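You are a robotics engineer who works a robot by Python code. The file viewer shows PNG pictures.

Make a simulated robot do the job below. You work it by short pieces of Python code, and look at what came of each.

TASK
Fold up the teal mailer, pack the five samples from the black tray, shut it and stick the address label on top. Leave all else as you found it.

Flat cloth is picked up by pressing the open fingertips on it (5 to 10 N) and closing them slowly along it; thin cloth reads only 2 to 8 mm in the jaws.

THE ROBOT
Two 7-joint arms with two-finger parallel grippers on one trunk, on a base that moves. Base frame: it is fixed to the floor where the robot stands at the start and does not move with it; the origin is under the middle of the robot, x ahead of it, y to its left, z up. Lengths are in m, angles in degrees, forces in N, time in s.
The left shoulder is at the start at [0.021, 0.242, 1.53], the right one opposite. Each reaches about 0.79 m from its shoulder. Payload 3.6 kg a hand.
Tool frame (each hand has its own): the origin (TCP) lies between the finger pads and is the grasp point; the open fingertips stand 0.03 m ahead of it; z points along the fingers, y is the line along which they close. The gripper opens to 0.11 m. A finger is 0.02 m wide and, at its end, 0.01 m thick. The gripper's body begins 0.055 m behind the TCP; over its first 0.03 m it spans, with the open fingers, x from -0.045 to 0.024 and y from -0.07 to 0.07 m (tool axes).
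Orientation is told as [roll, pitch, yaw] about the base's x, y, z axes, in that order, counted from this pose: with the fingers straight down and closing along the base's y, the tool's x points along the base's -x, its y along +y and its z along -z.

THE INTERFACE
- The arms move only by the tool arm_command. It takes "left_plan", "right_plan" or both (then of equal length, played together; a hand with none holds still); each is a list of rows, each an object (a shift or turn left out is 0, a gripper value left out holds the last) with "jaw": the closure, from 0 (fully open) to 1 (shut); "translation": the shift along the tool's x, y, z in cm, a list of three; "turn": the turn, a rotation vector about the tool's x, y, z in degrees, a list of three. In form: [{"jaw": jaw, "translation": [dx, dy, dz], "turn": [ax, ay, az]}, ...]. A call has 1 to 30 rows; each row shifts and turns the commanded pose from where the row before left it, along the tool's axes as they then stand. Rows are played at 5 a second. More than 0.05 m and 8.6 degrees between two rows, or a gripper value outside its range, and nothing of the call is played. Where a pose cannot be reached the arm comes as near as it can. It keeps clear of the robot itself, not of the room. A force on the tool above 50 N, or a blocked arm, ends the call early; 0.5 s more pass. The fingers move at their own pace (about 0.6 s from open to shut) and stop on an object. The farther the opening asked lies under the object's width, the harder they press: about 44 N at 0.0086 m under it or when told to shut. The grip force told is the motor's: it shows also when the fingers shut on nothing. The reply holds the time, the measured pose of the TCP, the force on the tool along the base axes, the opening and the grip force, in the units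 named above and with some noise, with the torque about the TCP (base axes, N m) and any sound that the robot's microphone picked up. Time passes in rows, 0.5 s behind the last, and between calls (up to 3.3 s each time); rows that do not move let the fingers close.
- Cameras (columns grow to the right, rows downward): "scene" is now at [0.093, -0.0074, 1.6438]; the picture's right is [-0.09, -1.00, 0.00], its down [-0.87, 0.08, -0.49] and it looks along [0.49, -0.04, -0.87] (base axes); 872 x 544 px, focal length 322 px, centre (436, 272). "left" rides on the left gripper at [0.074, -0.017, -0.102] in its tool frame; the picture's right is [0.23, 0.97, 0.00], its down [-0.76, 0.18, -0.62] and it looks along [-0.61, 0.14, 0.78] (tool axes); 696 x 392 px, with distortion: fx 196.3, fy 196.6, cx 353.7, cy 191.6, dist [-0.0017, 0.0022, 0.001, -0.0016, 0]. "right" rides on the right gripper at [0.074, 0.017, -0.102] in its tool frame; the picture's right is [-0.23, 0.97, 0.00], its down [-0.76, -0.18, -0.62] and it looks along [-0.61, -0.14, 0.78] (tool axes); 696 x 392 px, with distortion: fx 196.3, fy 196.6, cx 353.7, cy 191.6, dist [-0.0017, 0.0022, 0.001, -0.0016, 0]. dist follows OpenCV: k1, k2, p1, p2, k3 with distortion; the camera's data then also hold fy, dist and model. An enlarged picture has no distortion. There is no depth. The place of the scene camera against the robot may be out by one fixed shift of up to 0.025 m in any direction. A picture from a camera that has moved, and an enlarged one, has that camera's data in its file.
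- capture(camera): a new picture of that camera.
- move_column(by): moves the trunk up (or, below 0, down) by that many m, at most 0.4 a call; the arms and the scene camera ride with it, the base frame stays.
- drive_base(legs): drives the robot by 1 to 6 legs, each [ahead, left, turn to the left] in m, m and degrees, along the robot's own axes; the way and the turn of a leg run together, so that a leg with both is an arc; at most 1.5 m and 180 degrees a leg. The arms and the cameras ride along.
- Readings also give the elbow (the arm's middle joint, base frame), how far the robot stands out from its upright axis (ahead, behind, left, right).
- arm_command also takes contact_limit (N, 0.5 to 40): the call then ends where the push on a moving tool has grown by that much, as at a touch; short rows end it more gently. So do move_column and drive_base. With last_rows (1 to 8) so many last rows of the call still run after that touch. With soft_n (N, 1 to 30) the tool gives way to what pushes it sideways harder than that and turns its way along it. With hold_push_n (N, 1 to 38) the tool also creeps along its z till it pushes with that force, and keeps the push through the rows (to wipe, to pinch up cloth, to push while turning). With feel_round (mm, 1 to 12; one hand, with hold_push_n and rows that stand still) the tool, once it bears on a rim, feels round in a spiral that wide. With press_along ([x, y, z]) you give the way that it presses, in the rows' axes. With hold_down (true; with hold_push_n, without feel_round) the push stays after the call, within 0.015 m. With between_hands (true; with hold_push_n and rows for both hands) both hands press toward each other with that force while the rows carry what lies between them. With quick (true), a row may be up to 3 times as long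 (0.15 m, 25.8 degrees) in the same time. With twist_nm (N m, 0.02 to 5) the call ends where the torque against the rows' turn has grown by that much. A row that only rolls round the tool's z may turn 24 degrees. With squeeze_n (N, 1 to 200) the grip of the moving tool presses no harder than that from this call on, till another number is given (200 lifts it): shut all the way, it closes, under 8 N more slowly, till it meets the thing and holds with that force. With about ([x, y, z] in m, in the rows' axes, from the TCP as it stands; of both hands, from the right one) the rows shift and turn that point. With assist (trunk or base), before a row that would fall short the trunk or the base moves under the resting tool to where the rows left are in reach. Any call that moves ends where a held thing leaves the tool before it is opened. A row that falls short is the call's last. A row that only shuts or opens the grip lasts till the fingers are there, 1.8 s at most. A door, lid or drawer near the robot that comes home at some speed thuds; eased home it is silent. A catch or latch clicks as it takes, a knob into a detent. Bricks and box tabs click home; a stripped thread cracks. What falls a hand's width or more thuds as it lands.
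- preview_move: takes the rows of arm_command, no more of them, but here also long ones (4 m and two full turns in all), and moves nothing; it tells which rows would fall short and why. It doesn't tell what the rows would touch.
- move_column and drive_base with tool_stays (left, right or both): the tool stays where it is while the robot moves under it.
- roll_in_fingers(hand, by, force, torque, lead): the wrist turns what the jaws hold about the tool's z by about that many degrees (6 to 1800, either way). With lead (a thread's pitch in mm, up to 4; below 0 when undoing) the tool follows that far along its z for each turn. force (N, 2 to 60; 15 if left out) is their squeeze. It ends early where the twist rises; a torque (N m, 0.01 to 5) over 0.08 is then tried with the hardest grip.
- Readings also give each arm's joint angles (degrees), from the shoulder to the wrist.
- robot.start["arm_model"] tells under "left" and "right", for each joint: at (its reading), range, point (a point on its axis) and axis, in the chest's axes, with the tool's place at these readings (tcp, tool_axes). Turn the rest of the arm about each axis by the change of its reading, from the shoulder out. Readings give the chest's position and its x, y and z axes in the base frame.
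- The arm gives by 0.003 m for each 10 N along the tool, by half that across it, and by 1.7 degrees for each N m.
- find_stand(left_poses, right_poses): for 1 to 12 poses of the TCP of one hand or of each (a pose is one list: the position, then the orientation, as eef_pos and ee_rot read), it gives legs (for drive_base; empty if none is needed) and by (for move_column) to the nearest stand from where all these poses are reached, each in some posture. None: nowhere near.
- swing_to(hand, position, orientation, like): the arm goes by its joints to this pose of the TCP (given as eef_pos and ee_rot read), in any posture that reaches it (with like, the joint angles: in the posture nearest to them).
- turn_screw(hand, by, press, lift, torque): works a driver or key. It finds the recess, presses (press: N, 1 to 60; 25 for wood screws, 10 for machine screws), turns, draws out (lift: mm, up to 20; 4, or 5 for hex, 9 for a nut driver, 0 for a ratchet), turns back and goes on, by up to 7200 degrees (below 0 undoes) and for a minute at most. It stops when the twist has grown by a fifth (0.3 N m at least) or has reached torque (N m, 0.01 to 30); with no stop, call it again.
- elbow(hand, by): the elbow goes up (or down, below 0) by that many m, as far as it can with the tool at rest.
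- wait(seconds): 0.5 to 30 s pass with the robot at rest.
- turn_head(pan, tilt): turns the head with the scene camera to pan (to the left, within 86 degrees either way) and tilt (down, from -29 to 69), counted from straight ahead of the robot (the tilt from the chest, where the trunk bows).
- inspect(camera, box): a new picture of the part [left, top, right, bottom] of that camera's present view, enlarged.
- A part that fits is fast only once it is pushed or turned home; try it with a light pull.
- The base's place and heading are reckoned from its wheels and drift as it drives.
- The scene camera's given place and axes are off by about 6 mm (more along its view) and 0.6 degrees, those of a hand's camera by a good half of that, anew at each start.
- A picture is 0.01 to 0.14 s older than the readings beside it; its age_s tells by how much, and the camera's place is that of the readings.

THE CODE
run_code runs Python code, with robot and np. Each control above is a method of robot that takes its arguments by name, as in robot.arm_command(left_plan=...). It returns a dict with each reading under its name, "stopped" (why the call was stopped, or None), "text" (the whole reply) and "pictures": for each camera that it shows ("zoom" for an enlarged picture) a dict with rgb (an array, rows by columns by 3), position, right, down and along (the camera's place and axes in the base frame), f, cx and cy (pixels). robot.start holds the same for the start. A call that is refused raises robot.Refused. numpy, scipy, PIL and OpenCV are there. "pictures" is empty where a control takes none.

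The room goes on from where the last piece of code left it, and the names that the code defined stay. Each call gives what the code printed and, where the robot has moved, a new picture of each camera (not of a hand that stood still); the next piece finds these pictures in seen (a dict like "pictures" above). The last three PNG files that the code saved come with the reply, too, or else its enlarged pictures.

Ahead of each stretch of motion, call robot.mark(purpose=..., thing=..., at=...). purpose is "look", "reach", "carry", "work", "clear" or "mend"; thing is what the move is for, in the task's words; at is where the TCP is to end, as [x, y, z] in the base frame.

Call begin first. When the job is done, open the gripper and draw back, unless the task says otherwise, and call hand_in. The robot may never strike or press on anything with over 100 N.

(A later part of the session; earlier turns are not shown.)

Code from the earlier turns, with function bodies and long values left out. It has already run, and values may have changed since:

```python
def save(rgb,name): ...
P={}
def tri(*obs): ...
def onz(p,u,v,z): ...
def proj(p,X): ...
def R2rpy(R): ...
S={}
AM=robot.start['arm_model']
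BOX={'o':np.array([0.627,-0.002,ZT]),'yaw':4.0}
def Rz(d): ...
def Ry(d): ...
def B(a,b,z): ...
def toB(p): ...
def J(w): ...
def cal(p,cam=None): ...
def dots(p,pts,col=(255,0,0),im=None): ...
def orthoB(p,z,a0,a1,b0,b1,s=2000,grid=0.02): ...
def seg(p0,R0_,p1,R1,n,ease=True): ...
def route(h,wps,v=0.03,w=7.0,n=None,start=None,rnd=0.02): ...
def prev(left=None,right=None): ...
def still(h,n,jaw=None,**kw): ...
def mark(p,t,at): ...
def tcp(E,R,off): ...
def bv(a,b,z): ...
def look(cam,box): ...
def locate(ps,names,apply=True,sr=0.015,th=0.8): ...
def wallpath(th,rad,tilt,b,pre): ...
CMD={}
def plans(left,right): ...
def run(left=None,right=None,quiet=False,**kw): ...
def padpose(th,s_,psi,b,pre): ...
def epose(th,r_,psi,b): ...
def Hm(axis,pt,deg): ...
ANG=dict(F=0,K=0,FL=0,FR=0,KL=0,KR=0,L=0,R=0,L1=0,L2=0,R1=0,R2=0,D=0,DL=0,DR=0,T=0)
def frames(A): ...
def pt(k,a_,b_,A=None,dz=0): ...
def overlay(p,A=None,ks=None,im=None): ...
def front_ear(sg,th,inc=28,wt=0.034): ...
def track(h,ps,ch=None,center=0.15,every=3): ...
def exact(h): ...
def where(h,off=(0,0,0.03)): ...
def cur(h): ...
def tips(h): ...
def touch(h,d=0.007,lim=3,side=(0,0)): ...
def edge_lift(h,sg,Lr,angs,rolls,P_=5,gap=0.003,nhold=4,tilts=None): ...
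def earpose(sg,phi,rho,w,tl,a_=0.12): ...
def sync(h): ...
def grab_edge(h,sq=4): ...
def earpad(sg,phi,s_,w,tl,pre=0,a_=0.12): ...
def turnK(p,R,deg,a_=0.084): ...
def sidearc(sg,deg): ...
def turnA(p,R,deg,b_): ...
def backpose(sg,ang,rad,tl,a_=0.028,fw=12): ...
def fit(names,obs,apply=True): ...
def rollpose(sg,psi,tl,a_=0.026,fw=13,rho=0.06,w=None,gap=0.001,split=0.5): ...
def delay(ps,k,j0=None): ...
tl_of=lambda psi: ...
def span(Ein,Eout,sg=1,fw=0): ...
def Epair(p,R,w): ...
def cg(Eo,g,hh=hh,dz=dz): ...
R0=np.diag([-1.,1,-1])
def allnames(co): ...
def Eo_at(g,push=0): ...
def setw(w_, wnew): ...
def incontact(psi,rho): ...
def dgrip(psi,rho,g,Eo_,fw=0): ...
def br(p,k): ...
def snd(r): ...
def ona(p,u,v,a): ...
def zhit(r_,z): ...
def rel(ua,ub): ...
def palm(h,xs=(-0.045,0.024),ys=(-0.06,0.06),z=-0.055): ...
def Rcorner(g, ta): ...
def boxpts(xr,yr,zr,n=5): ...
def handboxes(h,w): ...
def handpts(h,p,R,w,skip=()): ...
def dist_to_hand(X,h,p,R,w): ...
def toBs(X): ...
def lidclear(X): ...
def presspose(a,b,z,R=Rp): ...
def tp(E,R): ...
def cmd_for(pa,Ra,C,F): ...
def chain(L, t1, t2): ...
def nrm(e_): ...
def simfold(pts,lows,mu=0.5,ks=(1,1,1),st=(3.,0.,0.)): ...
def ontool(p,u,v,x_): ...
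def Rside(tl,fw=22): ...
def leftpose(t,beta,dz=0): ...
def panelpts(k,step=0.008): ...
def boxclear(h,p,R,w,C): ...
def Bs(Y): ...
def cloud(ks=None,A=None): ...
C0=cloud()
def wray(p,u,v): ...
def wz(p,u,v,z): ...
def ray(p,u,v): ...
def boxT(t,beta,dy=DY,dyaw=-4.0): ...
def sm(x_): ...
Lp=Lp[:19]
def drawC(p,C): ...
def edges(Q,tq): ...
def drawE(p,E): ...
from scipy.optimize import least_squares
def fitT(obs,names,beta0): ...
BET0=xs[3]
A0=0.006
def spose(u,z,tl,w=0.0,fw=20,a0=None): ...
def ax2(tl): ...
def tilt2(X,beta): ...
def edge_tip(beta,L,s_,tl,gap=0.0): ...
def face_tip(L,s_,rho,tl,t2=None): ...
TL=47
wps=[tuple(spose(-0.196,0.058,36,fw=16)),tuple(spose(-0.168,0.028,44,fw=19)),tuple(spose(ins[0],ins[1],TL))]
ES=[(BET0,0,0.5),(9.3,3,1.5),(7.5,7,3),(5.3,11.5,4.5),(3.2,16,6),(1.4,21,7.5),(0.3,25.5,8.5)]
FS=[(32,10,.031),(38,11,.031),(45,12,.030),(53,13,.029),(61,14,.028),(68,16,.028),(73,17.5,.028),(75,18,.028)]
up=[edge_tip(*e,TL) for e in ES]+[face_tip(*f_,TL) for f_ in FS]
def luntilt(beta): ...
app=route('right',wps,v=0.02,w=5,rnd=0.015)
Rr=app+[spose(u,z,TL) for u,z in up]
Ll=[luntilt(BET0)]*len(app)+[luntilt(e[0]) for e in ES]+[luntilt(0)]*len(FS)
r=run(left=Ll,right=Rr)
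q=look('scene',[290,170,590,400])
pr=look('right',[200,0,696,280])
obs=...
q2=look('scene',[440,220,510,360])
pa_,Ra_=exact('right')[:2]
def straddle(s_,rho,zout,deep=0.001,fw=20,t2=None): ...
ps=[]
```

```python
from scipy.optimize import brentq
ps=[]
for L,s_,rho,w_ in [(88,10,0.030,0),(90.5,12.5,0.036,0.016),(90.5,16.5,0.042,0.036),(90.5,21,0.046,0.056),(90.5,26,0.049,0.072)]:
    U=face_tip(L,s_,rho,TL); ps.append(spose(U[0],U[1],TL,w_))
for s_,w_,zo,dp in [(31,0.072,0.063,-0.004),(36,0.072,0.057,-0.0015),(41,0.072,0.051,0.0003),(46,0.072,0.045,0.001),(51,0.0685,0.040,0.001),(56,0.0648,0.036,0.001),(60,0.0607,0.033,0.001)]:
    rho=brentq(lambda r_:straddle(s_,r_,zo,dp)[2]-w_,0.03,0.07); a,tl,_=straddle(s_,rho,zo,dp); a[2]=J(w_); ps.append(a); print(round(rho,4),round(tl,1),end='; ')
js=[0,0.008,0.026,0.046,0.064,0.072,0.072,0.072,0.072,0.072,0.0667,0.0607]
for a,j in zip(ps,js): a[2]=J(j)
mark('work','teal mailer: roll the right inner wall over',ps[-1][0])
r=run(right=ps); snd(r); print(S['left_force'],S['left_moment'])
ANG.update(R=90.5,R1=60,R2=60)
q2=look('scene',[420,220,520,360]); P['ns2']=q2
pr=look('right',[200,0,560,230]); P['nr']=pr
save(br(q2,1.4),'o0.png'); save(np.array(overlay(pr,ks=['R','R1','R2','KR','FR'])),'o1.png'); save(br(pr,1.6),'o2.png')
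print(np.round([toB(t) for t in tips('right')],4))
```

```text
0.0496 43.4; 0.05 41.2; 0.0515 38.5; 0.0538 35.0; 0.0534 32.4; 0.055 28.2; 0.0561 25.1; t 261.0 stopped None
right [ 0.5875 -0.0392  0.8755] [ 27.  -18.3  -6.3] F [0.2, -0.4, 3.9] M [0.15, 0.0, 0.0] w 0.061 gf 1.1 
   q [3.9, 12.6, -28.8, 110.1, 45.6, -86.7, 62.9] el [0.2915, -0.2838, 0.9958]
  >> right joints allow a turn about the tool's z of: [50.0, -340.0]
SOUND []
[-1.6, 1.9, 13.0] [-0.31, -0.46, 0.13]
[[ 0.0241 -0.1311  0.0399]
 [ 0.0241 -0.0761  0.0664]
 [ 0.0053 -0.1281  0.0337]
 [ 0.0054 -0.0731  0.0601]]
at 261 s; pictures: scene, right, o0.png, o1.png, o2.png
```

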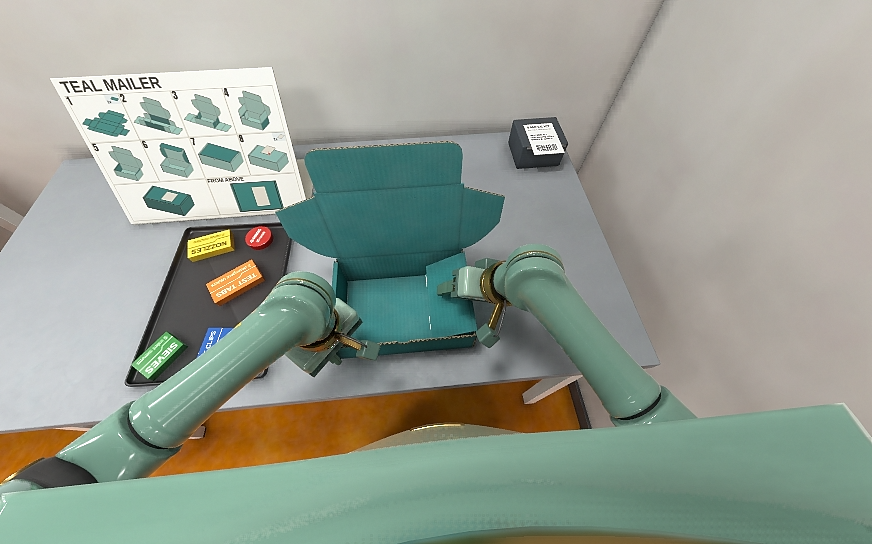

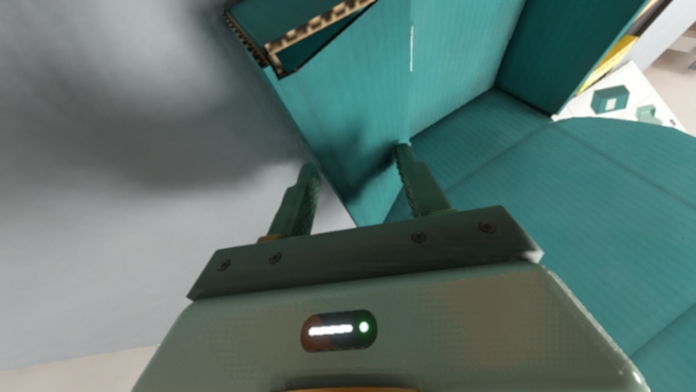

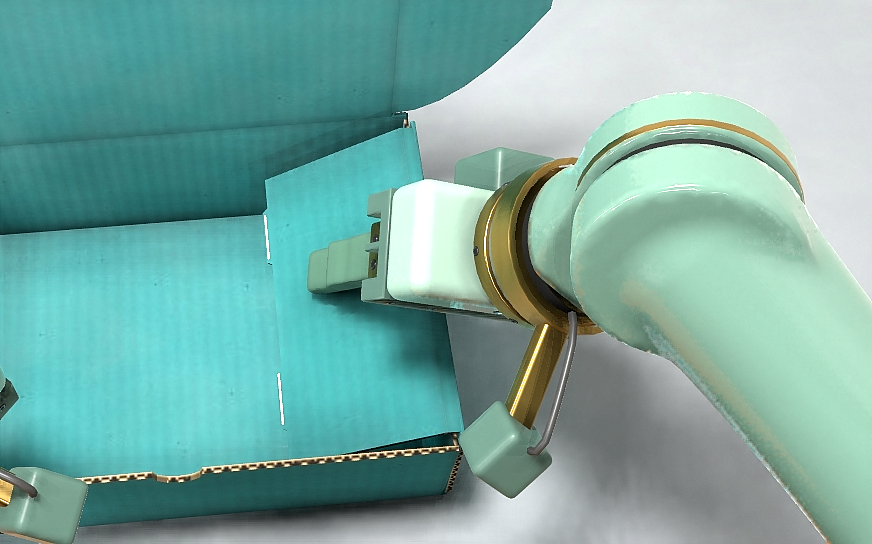

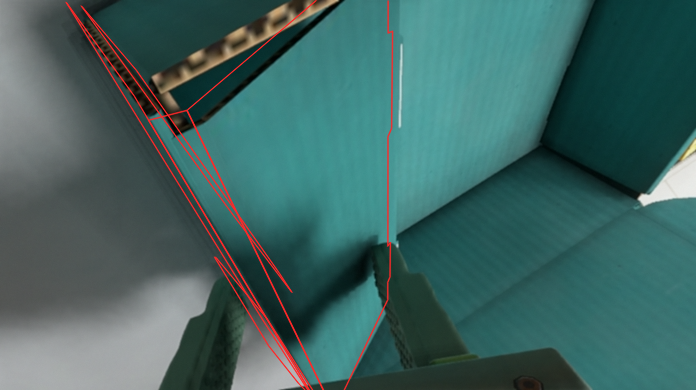

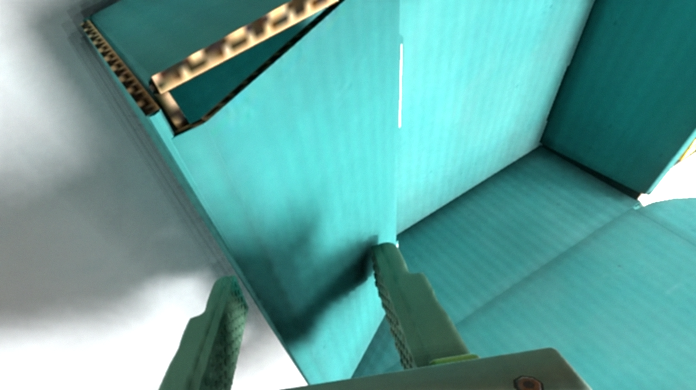

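```python
obs=[(pr,'R',-0.0855,-0.128,86,22),(pr,'R',-0.0855,-0.21,153,112),(pr,'F',-0.165,-0.125,157,84),(pr,'R1',-0.082,-0.21,177,131),(pr,'R2',-0.082,-0.2165,201,122),(pr,'R2',-0.03,-0.299,401,131),(pr,'base',0.083,0.1204,542,146),
(q2,'R2',0.0785,-0.2955,265,180),(q2,'R2',-0.0785,-0.2955,290,462),(q2,'F',-0.165,-0.125,455,437),(q2,'K',0.1655,-0.125,406,113),(q2,'R',-0.0855,-0.128,446,492)]
keep_=dict(o=BOX['o'].copy(),yaw=BOX['yaw'])
fit(['da','db','R','R1','R2','F'],obs[:7]); print(np.round([toB(t) for t in tips('right')],4))
save(np.array(overlay(pr,ks=['R','R1','R2','F'])),'o0.png'); save(np.array(overlay(q2)),'o1.png')
p3=look('right',[285,140,345,200]); save(br(p3,1.5),'o2.png')
```

```text
{'da': 3.0, 'db': 3.4, 'R': 89.2, 'R1': 78.5, 'R2': 40.6, 'F': 87.3} res mm [-0.3 -4.9  0.5 -0.   2.4 -0.5 -1.7  0.6  0.8 -0.6 -0.   0.4 -6.2  4. ]
[[ 0.021  -0.1345  0.0399]
 [ 0.0211 -0.0796  0.0664]
 [ 0.0023 -0.1315  0.0337]
 [ 0.0023 -0.0765  0.0601]]
at 261 s; pictures: o0.png, o1.png, o2.png
```

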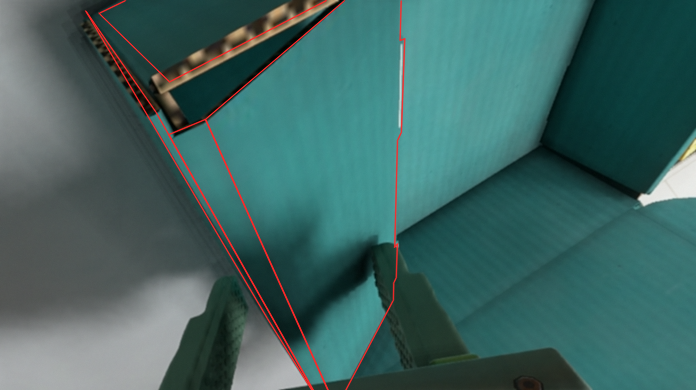

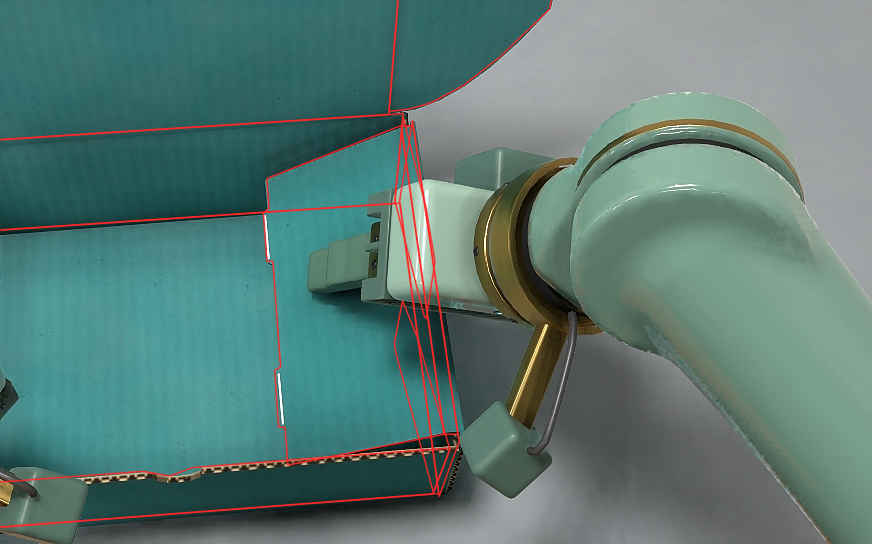

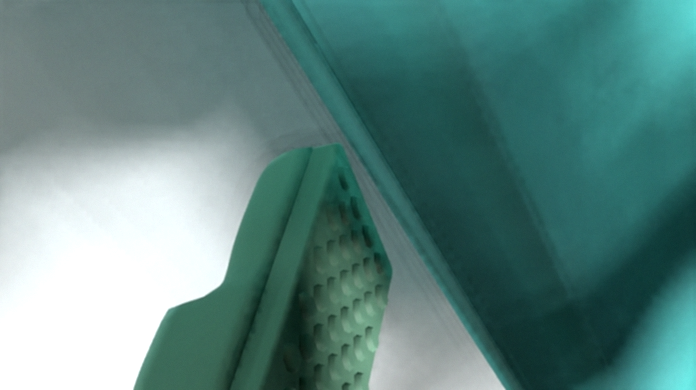

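```python
BOX.update(keep_); BOX['o']=BOX['o']+bv(0.001,0.0019,0)
ps=[];ws=[]
for psi,rho,zo in [(127,0.056,0.031),(134,0.056,0.030),(141,0.056,0.028),(148,0.0565,0.027),(154,0.057,0.026),(160,0.0575,0.025),(165,0.058,0.025),(170,0.058,0.025),(175,0.058,0.0252),(180,0.058,0.0253)]:
    t1=min(90,psi/2+14); a,tl,w_=straddle(t1,rho,zo,0.0008,fw=20+2*(psi-120)/60,t2=psi-t1); ps.append(a); ws.append(w_); print(psi,round(tl,1),round(w_,4),end='; ')
# last poses: upright, centred on the wall
ps[-2]=spose(-0.0007+0.0008+0.012,0.0255,0.5,0.012,22); ps[-1]=spose(0.0078,0.025,-1.0,0.0087,22); ps.append([ps[-1][0]-[0,0,0.002],ps[-1][1],None])
js=[0.0607]+[(a+b)/2 for a,b in zip(ws[:-1],ws[1:])]+[0.005]
js[1]=min(js[1],0.057); print(np.round(js,4))
for a,j in zip(ps,js): a[2]=J(j)
mark('work','teal mailer: roll the right inner wall down and press it out',ps[-1][0])
r=run(right=ps); snd(r); print(S['left_force'],S['left_moment'])
q2=look('scene',[420,220,520,360]); P['ns2']=q2
pr=look('right',[240,0,480,200]); P['nr']=pr
pl=look('left',[60,0,300,100])
save(br(q2,1.4),'o0.png'); save(br(pr,1.8),'o1.png')
print(np.round([toB(t) for t in tips('right')],4))
```

```text
127 21.2 0.0559; 134 18.1 0.0502; 141 16.3 0.0446; 148 13.0 0.0386; 154 10.5 0.0332; 160 8.7 0.0277; 165 5.4 0.0228; 170 3.3 0.0178; 175 0.5 0.0128; 180 -2.0 0.0077; [0.0607 0.0531 0.0474 0.0416 0.0359 0.0304 0.0252 0.0203 0.0153 0.0102
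 0.005 ]
t 263.6 stopped None
right [ 0.5871 -0.0482  0.8601] [ -0.4 -22.5   3.4] F [1.0, -1.7, 14.4] M [0.37, 0.4, 0.32] w 0.0093 gf 18.9 
   q [6.9, 5.4, -36.8, 105.2, 25.6, -105.2, 70.5] el [0.3059, -0.2423, 0.9912]
  >> right joints allow a turn about the tool's z of: [30.0, -320.0]
SOUND []
[0.9, 2.5, 7.4] [-0.8, -1.74, 0.09]
[[ 0.0246 -0.1291  0.0355]
 [ 0.0245 -0.1198  0.0355]
 [ 0.0061 -0.1293  0.0279]
 [ 0.006  -0.12    0.0278]]
at 264 s; pictures: scene, right, o0.png, o1.png
```

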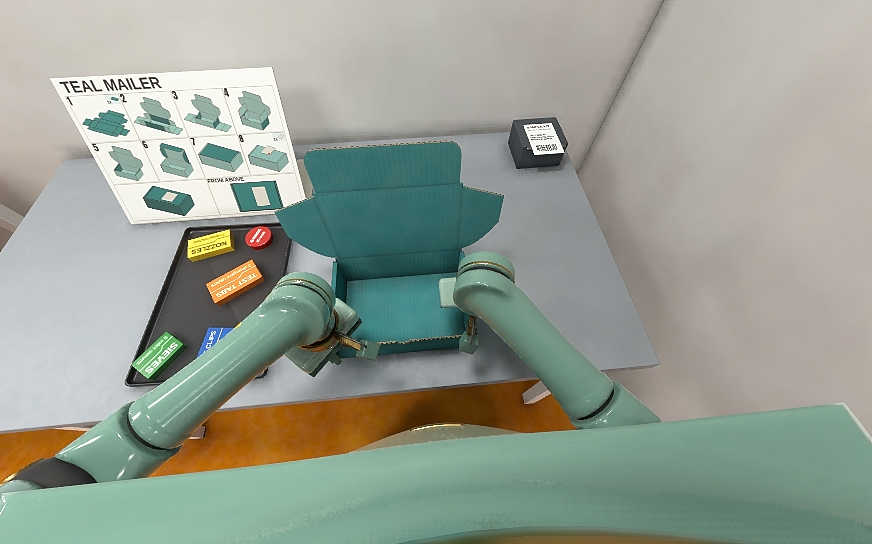

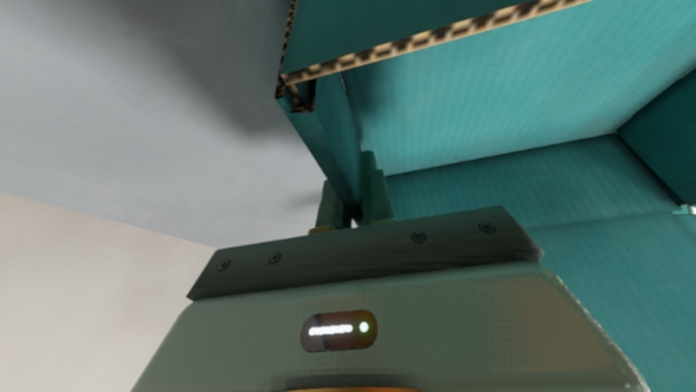

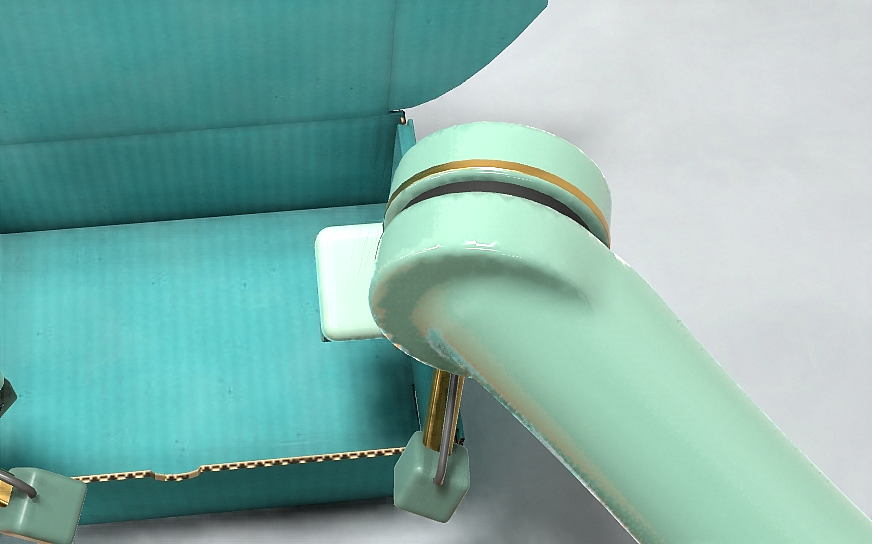

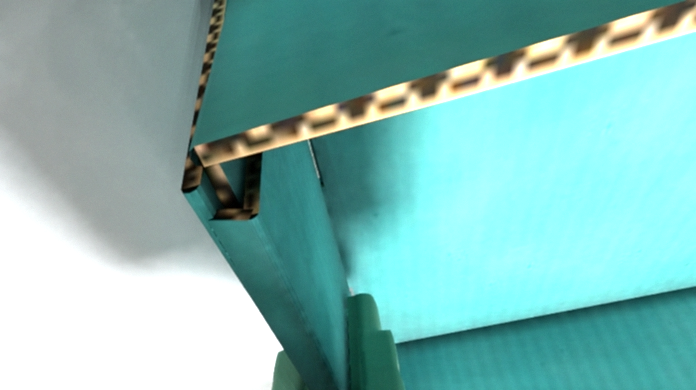

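```python
pb=look('right',[325,60,375,120]); P['tb']=pb
p3=look('right',[260,60,340,130]); P['tc']=p3
q3=look('scene',[450,300,490,345])
save(br(pb,2.2),'o0.png'); save(br(p3,2.2),'o1.png'); save(br(q3,2),'o2.png')
print(toB(np.array(pb['position'])))
```

```text
[-0.10735308 -0.10851016  0.12361288]
at 264 s; pictures: o0.png, o1.png, o2.png
```

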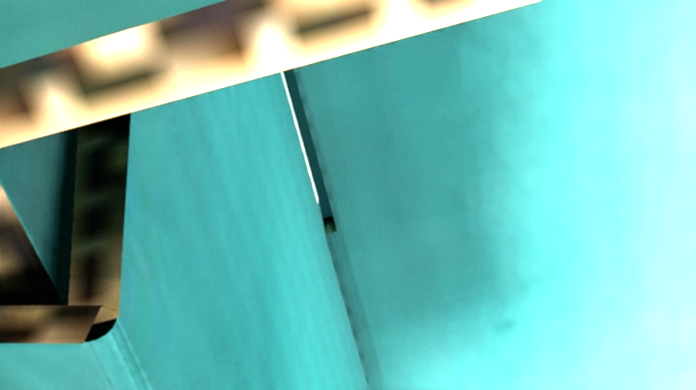

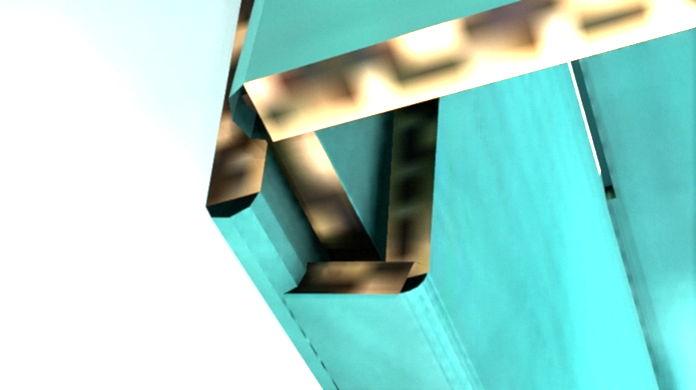

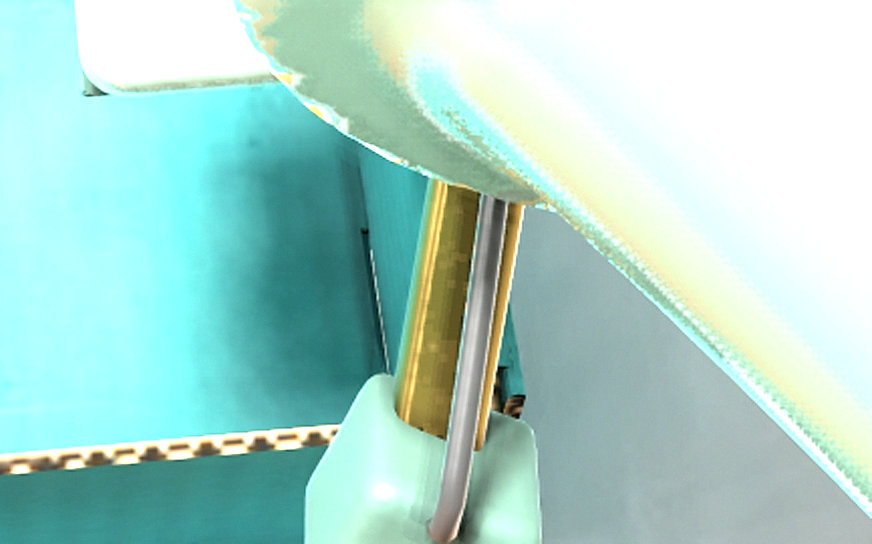

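```python
pc,Rc=CMD['right'][:2]
ps=[]
for t in np.linspace(0,1,11)[1:]:
    a=spose(0.0078,0.023-0.030*t,-1.0,0.0087,22+2*t,a0=A0+0.002*t); a[2]=1.0; ps.append(a)
mark('work','teal mailer: press the right wall down till its tabs click',ps[-1][0])
r=run(right=ps,squeeze_n=13,contact_limit=29); snd(r); print(S['left_force'],S['left_moment'])
pb=look('right',[240,0,480,200]); P['tb']=pb
q3=look('scene',[440,280,500,355])
save(br(pb,1.8),'o0.png'); save(br(q3,1.6),'o1.png')
print(np.round([toB(t) for t in tips('right')],4))
```

```text
t 266.3 stopped stopped in row 10 (right hand): the force on the tool changed by as much as was asked; the commanded pose now lies on the row's line, as far along as the tool got
right [ 0.5896 -0.0471  0.8414] [ -0.5 -23.1   3.5] F [-1.1, -1.6, 0.4] M [0.26, 0.31, 0.29] w 0.0093 gf 19.3 
   q [6.9, 6.3, -38.0, 102.1, 22.9, -100.0, 70.0] el [0.3017, -0.2442, 0.9911]
  >> right joints allow a turn about the tool's z of: [30.0, -320.0]
  >> heard: click, click
  >> stopped in row 10 (right hand): the force on the tool changed by as much as was asked; the commanded pose now lies on the row's line, as far along as the tool got
SOUND ['heard: click, click']
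[0.0, 2.5, 1.0] [-0.17, -0.2, 0.03]
[[ 0.0257 -0.1296  0.019 ]
 [ 0.0256 -0.1203  0.0189]
 [ 0.0073 -0.1298  0.0111]
 [ 0.0072 -0.1205  0.0111]]
at 266 s; pictures: scene, right, o0.png, o1.png
```

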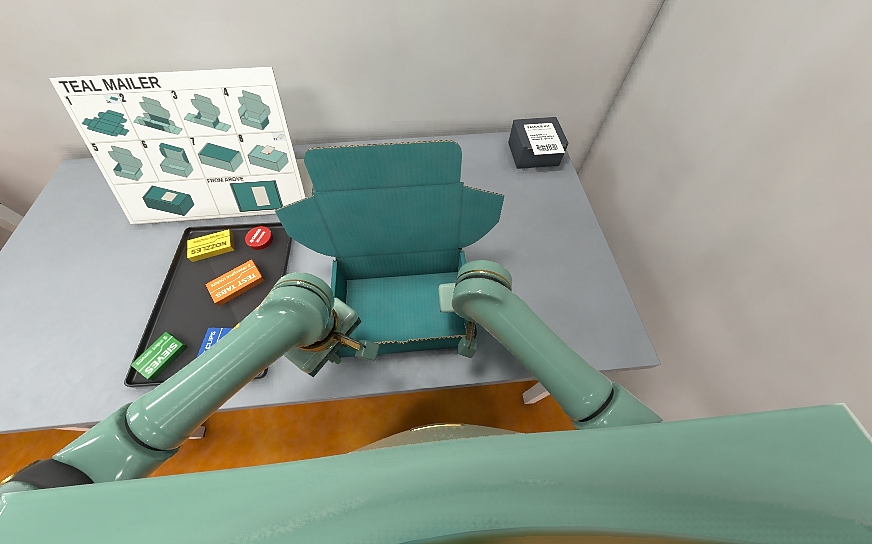

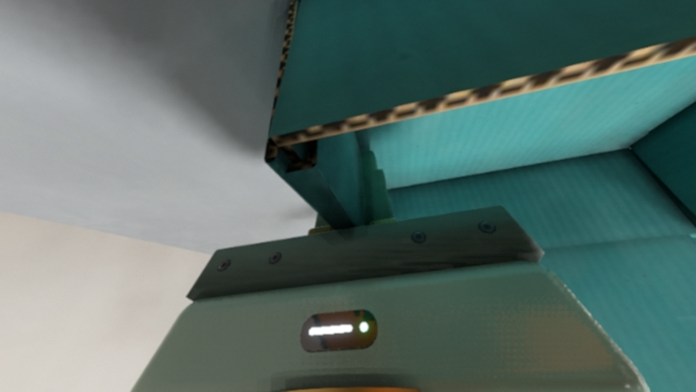

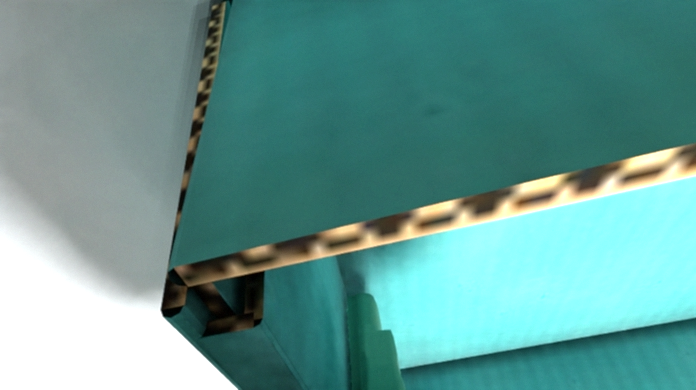

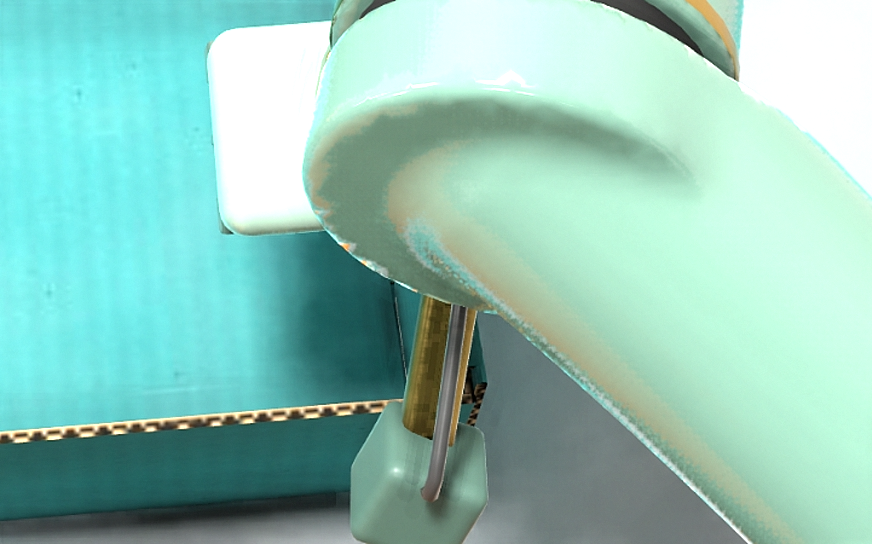

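```python
qt=look('scene',[115,215,305,395]); P['tray']=qt
save(qt['rgb'],'o0.png'); save(P['Ascenetray']['rgb'],'o1.png'); save(P['Alefttray']['rgb'],'o2.png')
for k in ('tray','Ascenetray','Alefttray'): print(k,np.round(P[k]['position'],4),P[k]['f'],type(P[k]['position']),[x for x in P[k] if x!='rgb'])
```

```text
tray [0.3209 0.0216 1.4156] 972.3 <class 'numpy.ndarray'> ['position', 'right', 'down', 'along', 'f', 'cx', 'cy', 'age_s', 'cam']
Ascenetray [0.2955 0.0063 1.6312] 1166.7 <class 'numpy.ndarray'> ['position', 'right', 'down', 'along', 'f', 'cx', 'cy', 'age_s', 'cam', 'chest']
Alefttray [0.5494 0.0476 1.286 ] 401.6 <class 'numpy.ndarray'> ['position', 'right', 'down', 'along', 'f', 'cx', 'cy', 'age_s', 'cam', 'hand', 'chest']
at 266 s; pictures: o0.png, o1.png, o2.png
```

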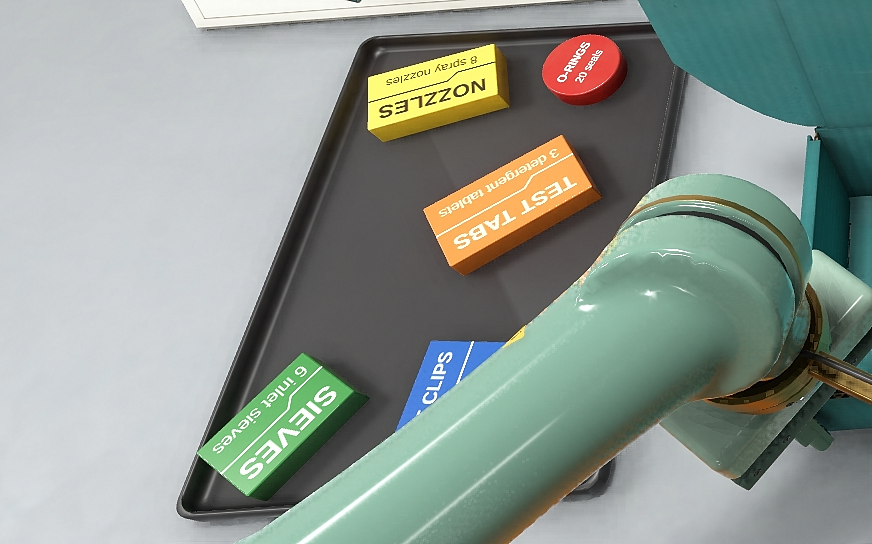

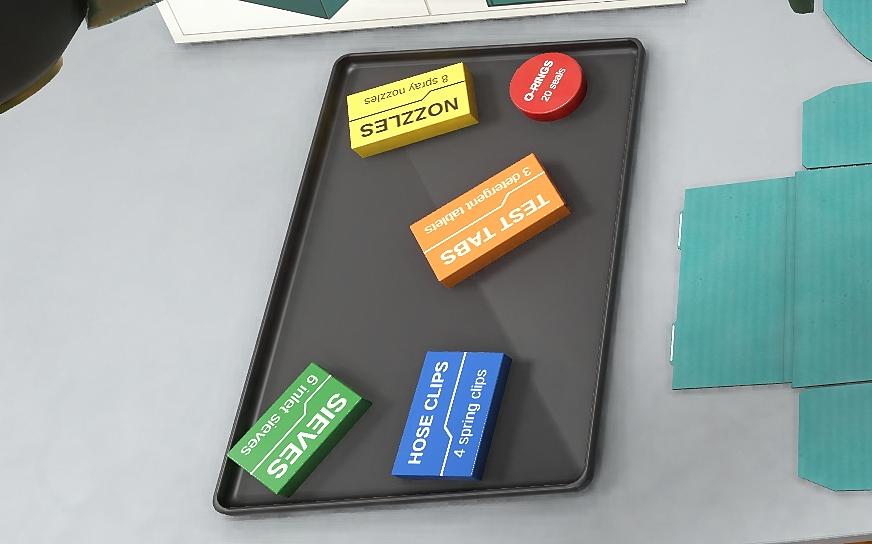

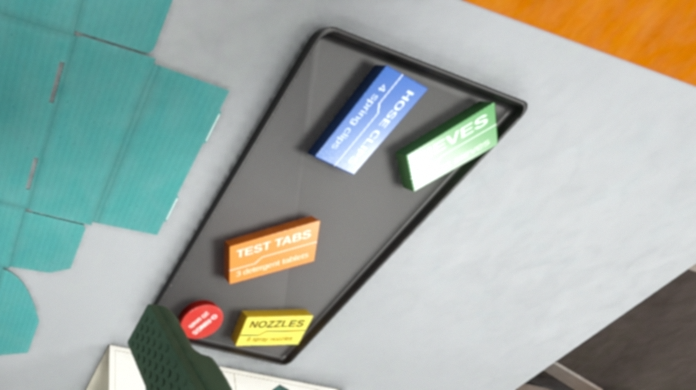

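```python
V1=P['tray']; V2=cal(P['Ascenetray']); V3=cal(P['Alefttray'])
ZT_=0.8003
# corners in order around the top; bottoms by index
SO={'yellow':[(V1,[(367,76),(494,44),(498,96),(368,127)],{2:(510,107),3:(384,141)}),(V2,[(346,95),(463,62),(470,113),(350,147)],{2:(479,123),3:(362,157)}),(V3,[(303,344),(237,347),(245,315),(314,312)],{})],
'orange':[(V1,[(423,208),(562,134),(593,184),(450,265)],{2:(602,198),3:(463,275)}),(V2,[(410,225),(532,152),(565,201),(440,279)],{2:(571,212),3:(448,288)}),(V3,[(315,259),(230,284),(228,245),(319,218)],{})],
'green':[(V1,[(197,451),(303,352),(355,390),(248,495)],{2:(369,398),3:(266,500)}),(V2,[(227,455),(311,362),(362,398),(277,494)],{2:(372,403),3:(289,497)}),(V3,[(497,144),(413,190),(406,152),(495,101)],{2:(397,152)})],
'blue':[(V1,[None,(431,340),None,None],{}),(V2,[(392,474),(427,351),(503,352),(474,478)],{2:(513,359),3:(483,479)}),(V3,[(426,88),(354,174),(315,154),(386,65)],{3:(375,66),2:(309,150)})]}
def cub(x_):
    cx,cy,yw,L,W,Hh=x_; u=np.array([np.cos(np.radians(yw)),np.sin(np.radians(yw)),0]); v=np.array([-u[1],u[0],0]); c=np.array([cx,cy,0])
    return [c+u*L/2*sx+v*W/2*sy for sx,sy in [(-1,1),(1,1),(1,-1),(-1,-1)]]
SM={}
def fitc(obs,z0,x0):
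    def rs(x_):
        cs=cub(x_[:6]); o=[]
        for j,(p,top,bot) in enumerate(obs):
            sh=np.array([x_[6+2*(j-1)],x_[7+2*(j-1)],0]) if j else np.zeros(3)
            for i,uv in enumerate(top):
                if uv: o+=list((np.array(proj(p,cs[i]+sh+[0,0,z0+x_[5]])[:2])-uv)*700/p['f'])
            for i,uv in bot.items(): o+=list((np.array(proj(p,cs[i]+sh+[0,0,z0])[:2])-uv)*700/p['f'])
        return np.r_[o,x_[6:]*200]
    return least_squares(rs,np.r_[x0,np.zeros(2*len(obs)-2)],loss='soft_l1')
for k,obs in SO.items():
    c=[onz(obs[1][0],*uv,ZT_+0.03) for uv in obs[1][1]]; d=c[1]-c[0]
    x0=[*np.mean(c,0)[:2],np.degrees(np.arctan2(d[1],d[0])),np.linalg.norm(d),np.linalg.norm(c[2]-c[1]),0.025]
    s_=fitc(obs,ZT_+0.003,x0); SM[k]=s_.x[:6]; print(k,np.round(s_.x,4),round(float(np.sqrt(np.mean(s_.fun**2))),2))
print('red',tri((V1,581,65),(V2,546,84),(V3,203,321)))
for z in (0.82,0.825,0.83): print(z,onz(V1,581,65,z),np.linalg.norm(onz(V1,542,68,z)-onz(V1,620,62,z)),np.linalg.norm(onz(V1,585,34,z)-onz(V1,577,96,z)))
```

```text
yellow [ 7.51300e-01  5.19100e-01 -7.10225e+01  8.98000e-02  5.08000e-02
  1.70000e-02  4.00000e-04  6.00000e-04 -1.20000e-03  3.10000e-03] 2.09
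orange [ 6.5550e-01  4.3750e-01 -5.3197e+01  1.0000e-01  5.5200e-02  1.5300e-02
  2.0000e-04 -0.0000e+00 -1.8000e-03  0.0000e+00] 0.94
green [ 5.01800e-01  5.36700e-01 -3.27338e+01  7.45000e-02  5.02000e-02
  1.35000e-02 -5.00000e-04 -1.00000e-04 -2.10000e-03  1.90000e-03] 0.77
blue [ 5.091e-01  4.330e-01 -2.663e+00  8.300e-02  5.490e-02  1.350e-02
 -1.200e-03 -6.000e-04 -2.300e-03  7.000e-04] 1.1
red (array([0.7646, 0.4119, 0.8242]), [0.0009, 0.0002, 0.0011])
0.82 [0.7669 0.4137 0.82  ] 0.05743944637616211 0.05837876326199447
0.825 [0.7632 0.4104 0.825 ] 0.057040424262096795 0.05786968118108136
0.83 [0.7595 0.4071 0.83  ] 0.056434918268745596 0.05736061366477869
at 266 s; pictures: none, as the robot has not moved
```

```python
keys_=list(SO)
def rsj(x_):
    z0=x_[0]; sh=[np.zeros(3),np.array([x_[1],x_[2],0]),np.array([x_[3],x_[4],0])]; o=[]
    for n_,k in enumerate(keys_):
        xx=x_[5+6*n_:11+6*n_]; cs=cub(xx)
        for j,(p,top,bot) in enumerate(SO[k]):
            for i,uv in enumerate(top):
                if uv: o+=list((np.array(proj(p,cs[i]+sh[j]+[0,0,z0+xx[5]])[:2])-uv)*700/p['f'])
            for i,uv in bot.items(): o+=list((np.array(proj(p,cs[i]+sh[j]+[0,0,z0])[:2])-uv)*700/p['f'])
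    return np.r_[o,x_[1:5]*1500]
s_=least_squares(rsj,np.r_[0.804,0,0,0,0,np.concatenate([SM[k] for k in keys_])],loss='soft_l1')
print(np.round(s_.x[:5],4),np.sqrt(np.mean(s_.fun**2)))
for n_,k in enumerate(keys_): SM[k]=s_.x[5+6*n_:11+6*n_]; print(k,np.round(SM[k],4).tolist())
Z0=s_.x[0]
def Rw(yaw,fw=0): return Rz(yaw)@Ry(-fw)@R0
print(np.round(Rw(0,10)[:,2],2),R2rpy(Rw(30,10)))
SM['red']=np.array([0.7640,0.4112,0,0.057,0.057,0.02])
for k,yw,fw in [('red',10,15),('green',SM['green'][2],0),('yellow',SM['yellow'][2],0),('blue',SM['blue'][2],8),('orange',SM['orange'][2],8)]:
    R=Rw(yw,fw); p=np.array([SM[k][0],SM[k][1],Z0+0.004])-R@np.array([0,0,0.03])
    print(k,end=' '); prev([[CMD['left'][0]+[0,0,0.12],CMD['left'][1],None],[p+[0,0,0.1],R,None],[p,R,None]],None)
```

```text
[ 8.077e-01 -0.000e+00  7.000e-04 -3.000e-04  6.000e-04] 1.4260187223670355
yellow [0.7485, 0.5158, -70.9777, 0.0895, 0.0504, 0.0173]
orange [0.6534, 0.4346, -53.1249, 0.0994, 0.055, 0.0145]
green [0.5004, 0.5332, -32.7801, 0.0739, 0.0498, 0.0135]
blue [0.5074, 0.4298, -2.6711, 0.0823, 0.0547, 0.0131]
[ 0.17  0.   -0.98] [ 3.18055468e-15 -1.00000000e+01  3.00000000e+01]
red preview: every row is in reach
green preview: every row is in reach
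yellow preview: left hand would fall short: row 3 (row 3: the arm is stretched; short by 0.079 m and 0.0 degrees; the last pose is in reach with the trunk moved by -0.15 m; with assist the robot looks for a place from which the rows are in reach)
blue preview: every row is in reach
orange preview: every row is in reach
at 266 s; pictures: scene
```

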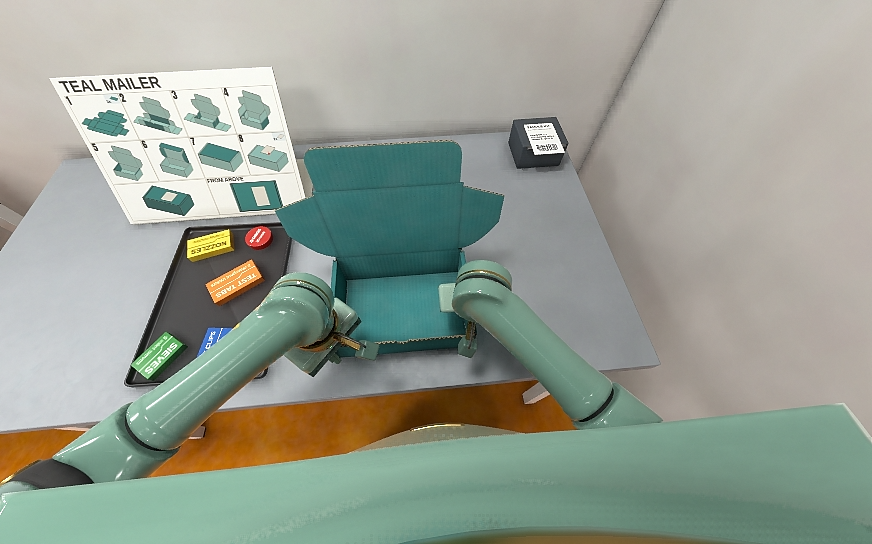

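```python
def pl_(p,R): return [*map(float,p),*map(float,R2rpy(R))]
PICK={'red':(10,12),'green':(SM['green'][2],0),'yellow':(SM['yellow'][2],8),'blue':(SM['blue'][2],8),'orange':(SM['orange'][2],8)}
poses=[]
for k,(yw,fw) in PICK.items():
    R=Rw(yw,fw); poses.append(pl_(np.array([SM[k][0],SM[k][1],Z0+0.003])-R@np.array([0,0,0.03]),R))
for a,b,yw,fw in [(-0.04,0.074,45,12),(-0.044,0,-90,0),(0.033,0,0,8),(0.03,-0.07,0,8),(0.036,0.069,0,8)]:
    R=Rw(yw+BOX['yaw'],fw); poses.append(pl_(B(a,b,0.006)-R@np.array([0,0,0.03]),R))
r=robot.find_stand(left_poses=poses); print(r['text'])
print(np.round(AM['left']['point'],4).tolist(),AM['left']['tcp'])
print(S['chest position'])
```

```text
legs: [[0.075, 0.0, 0.0], [0.0, 0.0, -15.0]]
by: -0.1
[[0.0195, 0.1737, -0.0017], [0.0195, 0.2418, -0.0018], [0.0345, 0.2357, -0.0939], [0.0977, 0.2156, -0.304], [0.1904, 0.1949, -0.3223], [0.3806, 0.1543, -0.2997], [0.3808, 0.1543, -0.3547]] [0.3812, 0.1543, -0.4897]
[0.2243, 0.0097, 1.3036]
at 266 s; pictures: scene
```

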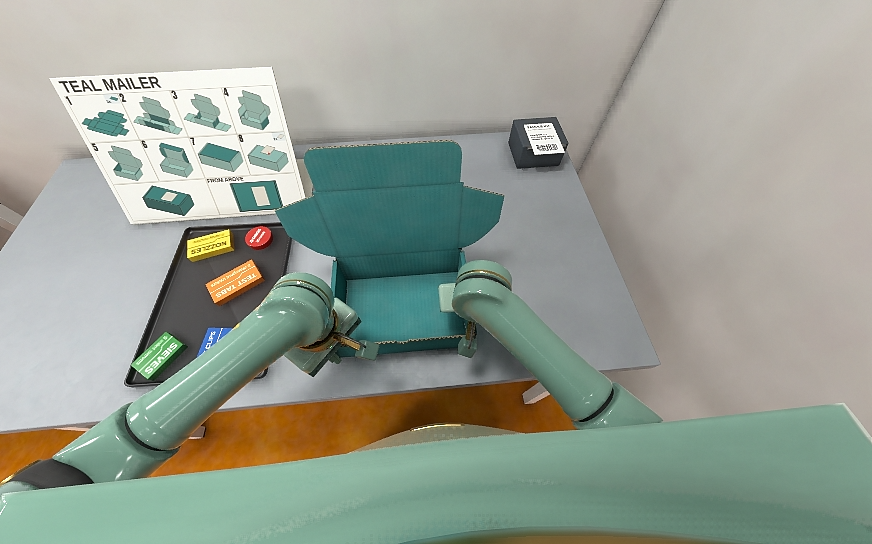

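```python
ANG.update(R=90,R1=90,R2=90,FR=91,KR=90,FL=90,KL=90,F=85,K=85.3)
pa_,Ra_=exact('right')[:2]; print('right cmd-actual',CMD['right'][0]-pa_); pb_,Rb_=exact('left')[:2]; print('left cmd-actual',CMD['left'][0]-pb_,R2rpy(Rb_),R2rpy(CMD['left'][1]))
DS=np.array([0.075,-0.025,0])
BOX['o']=BOX['o']+DS
def lidax(th,K=None):
    K=ANG['K'] if K is None else K; k=np.radians(K); t=np.radians(th)
    return B(0.084+0.0815*np.cos(k),0,0.0011+0.0815*np.sin(k)),bv(-np.cos(t),0,np.sin(t)),bv(-np.sin(t),0,-np.cos(t))
def dustpose(sg,th,phi,l=0.118,d=0.048,t=15,back=0.0,K=None):
    Hh,ul,nn=lidax(th,K); f=sg*bv(0,1,0)*np.cos(np.radians(phi))+nn*np.sin(np.radians(phi)); c,s_=np.cos(np.radians(t)),np.sin(np.radians(t))
    z=-ul*c-f*s_; x_=f*c-ul*s_; R=np.stack([x_,np.cross(z,x_),z],1)
    E=Hh+l*ul+sg*0.1175*bv(0,1,0)+d*f
    return E-z*(0.03+back),R
pS,RS=dustpose(-1,94.7,0,back=0.06); pS=pS+bv(0,-0.02,0); print(pS,R2rpy(RS))
pL_,RL_=CMD['left'][:2]; pR_,RR_=CMD['right'][:2]
sl=[0.12,0.4,0.72,0.93,1.0]
Lp=[[pL_+DS*t,RL_,None] for t in sl]+[[pL_+DS,RL_,J(0.03)],[pL_+DS+[0,0,0.003],RL_,J(0.03)]]
Rp_=[[pR_+DS*t,RR_,None] for t in sl]+[[pR_+DS,RR_,J(0.024)],[pR_+DS+[0,0,0.003],RR_,J(0.024)]]
YR=-8
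Lp+=route('left',[(pL_+DS+[0,0,0.105],RL_,J(0.03)),(np.array([0.66,0.33,1.02]),Rw(20,0),J(0.074)),(np.array([0.7635,0.411,1.05]),Rw(YR,0),J(0.074))],n=15,start=(Lp[-1][0],RL_),rnd=0.03)
Rp_+=route('right',[(pR_+DS+[-0.01,0,0.115],RR_,J(0.024)),(np.array([0.68,-0.14,1.06]),Rw(45,15),J(0.03)),(pS,RS,J(0.03))],n=15,start=(Rp_[-1][0],RR_),rnd=0.03)
C0=cloud()
for i in range(6,len(Lp)):
    print(i,boxclear('left',Lp[i][0],Lp[i][1],0.11*(1-Lp[i][2]),C0),boxclear('right',Rp_[i][0],Rp_[i][1],0.11*(1-Rp_[i][2]),C0),round(0.11*(1-Lp[i][2]),3),np.round(toB(Lp[i][0]),3))
prev(Lp,Rp_); track('left',Lp,center=0,every=5); track('right',Rp_,center=0,every=5)
```

```text
Traceback (most recent call last):
  File "code155", line 3, in <module>
    pa_,Ra_=exact('right')[:2]; print('right cmd-actual',CMD['right'][0]-pa_); pb_,Rb_=exact('left')[:2]; print('left cmd-actual',CMD['left'][0]-pb_,R2rpy(Rb_),R2rpy(CMD['left'][1]))
                                                         ~~~~~~~~~~~~^^^
TypeError: 'NoneType' object is not subscriptable
at 266 s; pictures: none, as the robot has not moved
```

```python
sync('right')
pb_,Rb_=exact('left')[:2]; print('left cmd-actual',CMD['left'][0]-pb_,R2rpy(Rb_),R2rpy(CMD['left'][1]),CMD['right'][0])
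DS=np.array([0.075,-0.025,0]); BOX0=BOX['o'].copy()
BOX['o']=BOX0+DS
def lidax(th,K=None):
    K=ANG['K'] if K is None else K; k=np.radians(K); t=np.radians(th)
    return B(0.084+0.0815*np.cos(k),0,0.0011+0.0815*np.sin(k)),bv(-np.cos(t),0,np.sin(t)),bv(-np.sin(t),0,-np.cos(t))
def dustpose(sg,th,phi,l=0.118,d=0.048,t=15,back=0.0,K=None):
    Hh,ul,nn=lidax(th,K); f=sg*bv(0,1,0)*np.cos(np.radians(phi))+nn*np.sin(np.radians(phi)); c,s_=np.cos(np.radians(t)),np.sin(np.radians(t))
    z=-ul*c-f*s_; x_=f*c-ul*s_; R=np.stack([x_,np.cross(z,x_),z],1)
    E=Hh+l*ul+sg*0.1175*bv(0,1,0)+d*f
    return E-z*(0.03+back),R
pS,RS=dustpose(-1,94.7,0,back=0.06); pS=pS+bv(0,-0.02,0); print(pS,R2rpy(RS))
pL_,RL_=CMD['left'][:2]; pR_,RR_=CMD['right'][:2]
sl=[0.12,0.4,0.72,0.93,1.0]
Lp=[[pL_+DS*t,RL_,None] for t in sl]+[[pL_+DS,RL_,J(0.03)],[pL_+DS+[0,0,0.003],RL_,J(0.03)]]
Rp_=[[pR_+DS*t,RR_,None] for t in sl]+[[pR_+DS,RR_,J(0.024)],[pR_+DS+[0,0,0.003],RR_,J(0.024)]]
YR=-8
Lp+=route('left',[(pL_+DS+[0,0,0.105],RL_,J(0.03)),(np.array([0.66,0.33,1.02]),Rw(20,0),J(0.074)),(np.array([0.7635,0.411,1.05]),Rw(YR,0),J(0.074))],n=15,start=(Lp[-1][0],RL_),rnd=0.03)
Rp_+=route('right',[(pR_+DS+[-0.01,0,0.115],RR_,J(0.024)),(np.array([0.68,-0.14,1.06]),Rw(45,15),J(0.03)),(pS,RS,J(0.03))],n=15,start=(Rp_[-1][0],RR_),rnd=0.03)
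C0=cloud()
for i in range(6,len(Lp)):
    print(i,boxclear('left',Lp[i][0],Lp[i][1],0.11*(1-Lp[i][2]),C0),boxclear('right',Rp_[i][0],Rp_[i][1],0.11*(1-Rp_[i][2]),C0),round(0.11*(1-Lp[i][2]),3),np.round(toB(Lp[i][0]),3))
prev(Lp,Rp_); track('left',Lp,center=0,every=5); track('right',Rp_,center=0,every=5)
```

```text
left cmd-actual [-0.00203695 -0.00187285 -0.00440089] [-0.8144554  -1.43691296 53.08023853] [ 1.65403441 -0.60001023 52.7272263 ] [ 0.58982215 -0.04653676  0.84216301]
[ 0.77182851 -0.14959447  1.08687016] [  4.86501574 -14.94838218  91.58745043]
6 (0.002, 'F', 'f1') (0.004, 'R1', 'body') 0.03 [-0.085  0.113  0.051]
7 (0.003, 'F', 'f1') (0.008, 'R1', 'f1') 0.03 [-0.085  0.113  0.071]
8 (0.003, 'F', 'f1') (0.008, 'R1', 'f1') 0.03 [-0.085  0.113  0.095]
9 (0.012, 'F', 'f1') (0.013, 'R1', 'f1') 0.03 [-0.085  0.113  0.123]
10 (0.034, 'L1', 'f2') (0.041, 'R1', 'f1') 0.03 [-0.081  0.12   0.147]
11 (0.05, 'L', 'f2') (0.064, 'R', 'f1') 0.074 [-0.069  0.139  0.164]
12 (0.061, 'L', 'f2') (0.066, 'DR', 'f2') 0.074 [-0.051  0.166  0.175]
13 (0.074, 'L', 'f2') (0.061, 'DR', 'f2') 0.074 [-0.033  0.194  0.186]
14 (0.076, 'DL', 'body') (0.056, 'DR', 'f2') 0.074 [-0.015  0.222  0.198]
15 (0.068, 'DL', 'f2') (0.05, 'DR', 'f2') 0.074 [0.003 0.249 0.209]
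16 (0.064, 'DL', 'f2') (0.039, 'DR', 'f2') 0.074 [0.023 0.274 0.219]
17 (0.065, 'DL', 'f2') (0.033, 'DR', 'f2') 0.074 [0.046 0.294 0.227]
18 (0.072, 'DL', 'f2') (0.034, 'DR', 'f2') 0.074 [0.07  0.311 0.234]
19 (0.084, 'DL', 'f2') (0.037, 'DR', 'f2') 0.074 [0.092 0.327 0.24 ]
20 (0.098, 'DL', 'f2') (0.041, 'DR', 'f2') 0.074 [0.111 0.34  0.245]
21 (0.111, 'DL', 'f2') (0.047, 'DR', 'f1') 0.074 [0.127 0.352 0.25 ]
preview: every row is in reach
0 [  16.   28.  -48.  112.   71. -123.  144.] 0.0 [0.3  0.39 1.03]
5 [  25.   20.  -48.   98.   71. -123.  139.] 0.0001 [0.35 0.35 1.03]
10 [  34.   24.  -48.  111.  100. -147.  164.] 0.0 [0.39 0.37 1.06]
15 [  40.   32.  -29.  100.  112. -154.  120.] 0.0 [0.4  0.42 1.1 ]
20 [  56.   17.   -5.   62.   79. -152.   52.] 0.0002 [0.48 0.36 1.14]
21 [  61.   18.   -8.   53.   74. -143.   40.] 0.0001 [0.49 0.36 1.17]
0 [   8.    6.  -37.  101.   24. -100.   69.] 0.0002 [ 0.31 -0.24  0.99]
5 [ 17.   7. -34.  91.  29. -95.  64.] 0.0001 [ 0.36 -0.25  1.  ]
10 [  18.    0.  -25.  109.   40. -126.   68.] 0.0 [ 0.36 -0.21  1.  ]
15 [  38.   16.  -19.  107.  112. -164.   63.] 0.0002 [ 0.46 -0.29  1.07]
20 [  57.   13.  -19.   74.  119. -164.   16.] 0.0002 [ 0.53 -0.28  1.14]
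21 [  60.   12.  -19.   67.  118. -164.    9.] 0.0002 [ 0.53 -0.27  1.15]
at 266 s; pictures: scene
```

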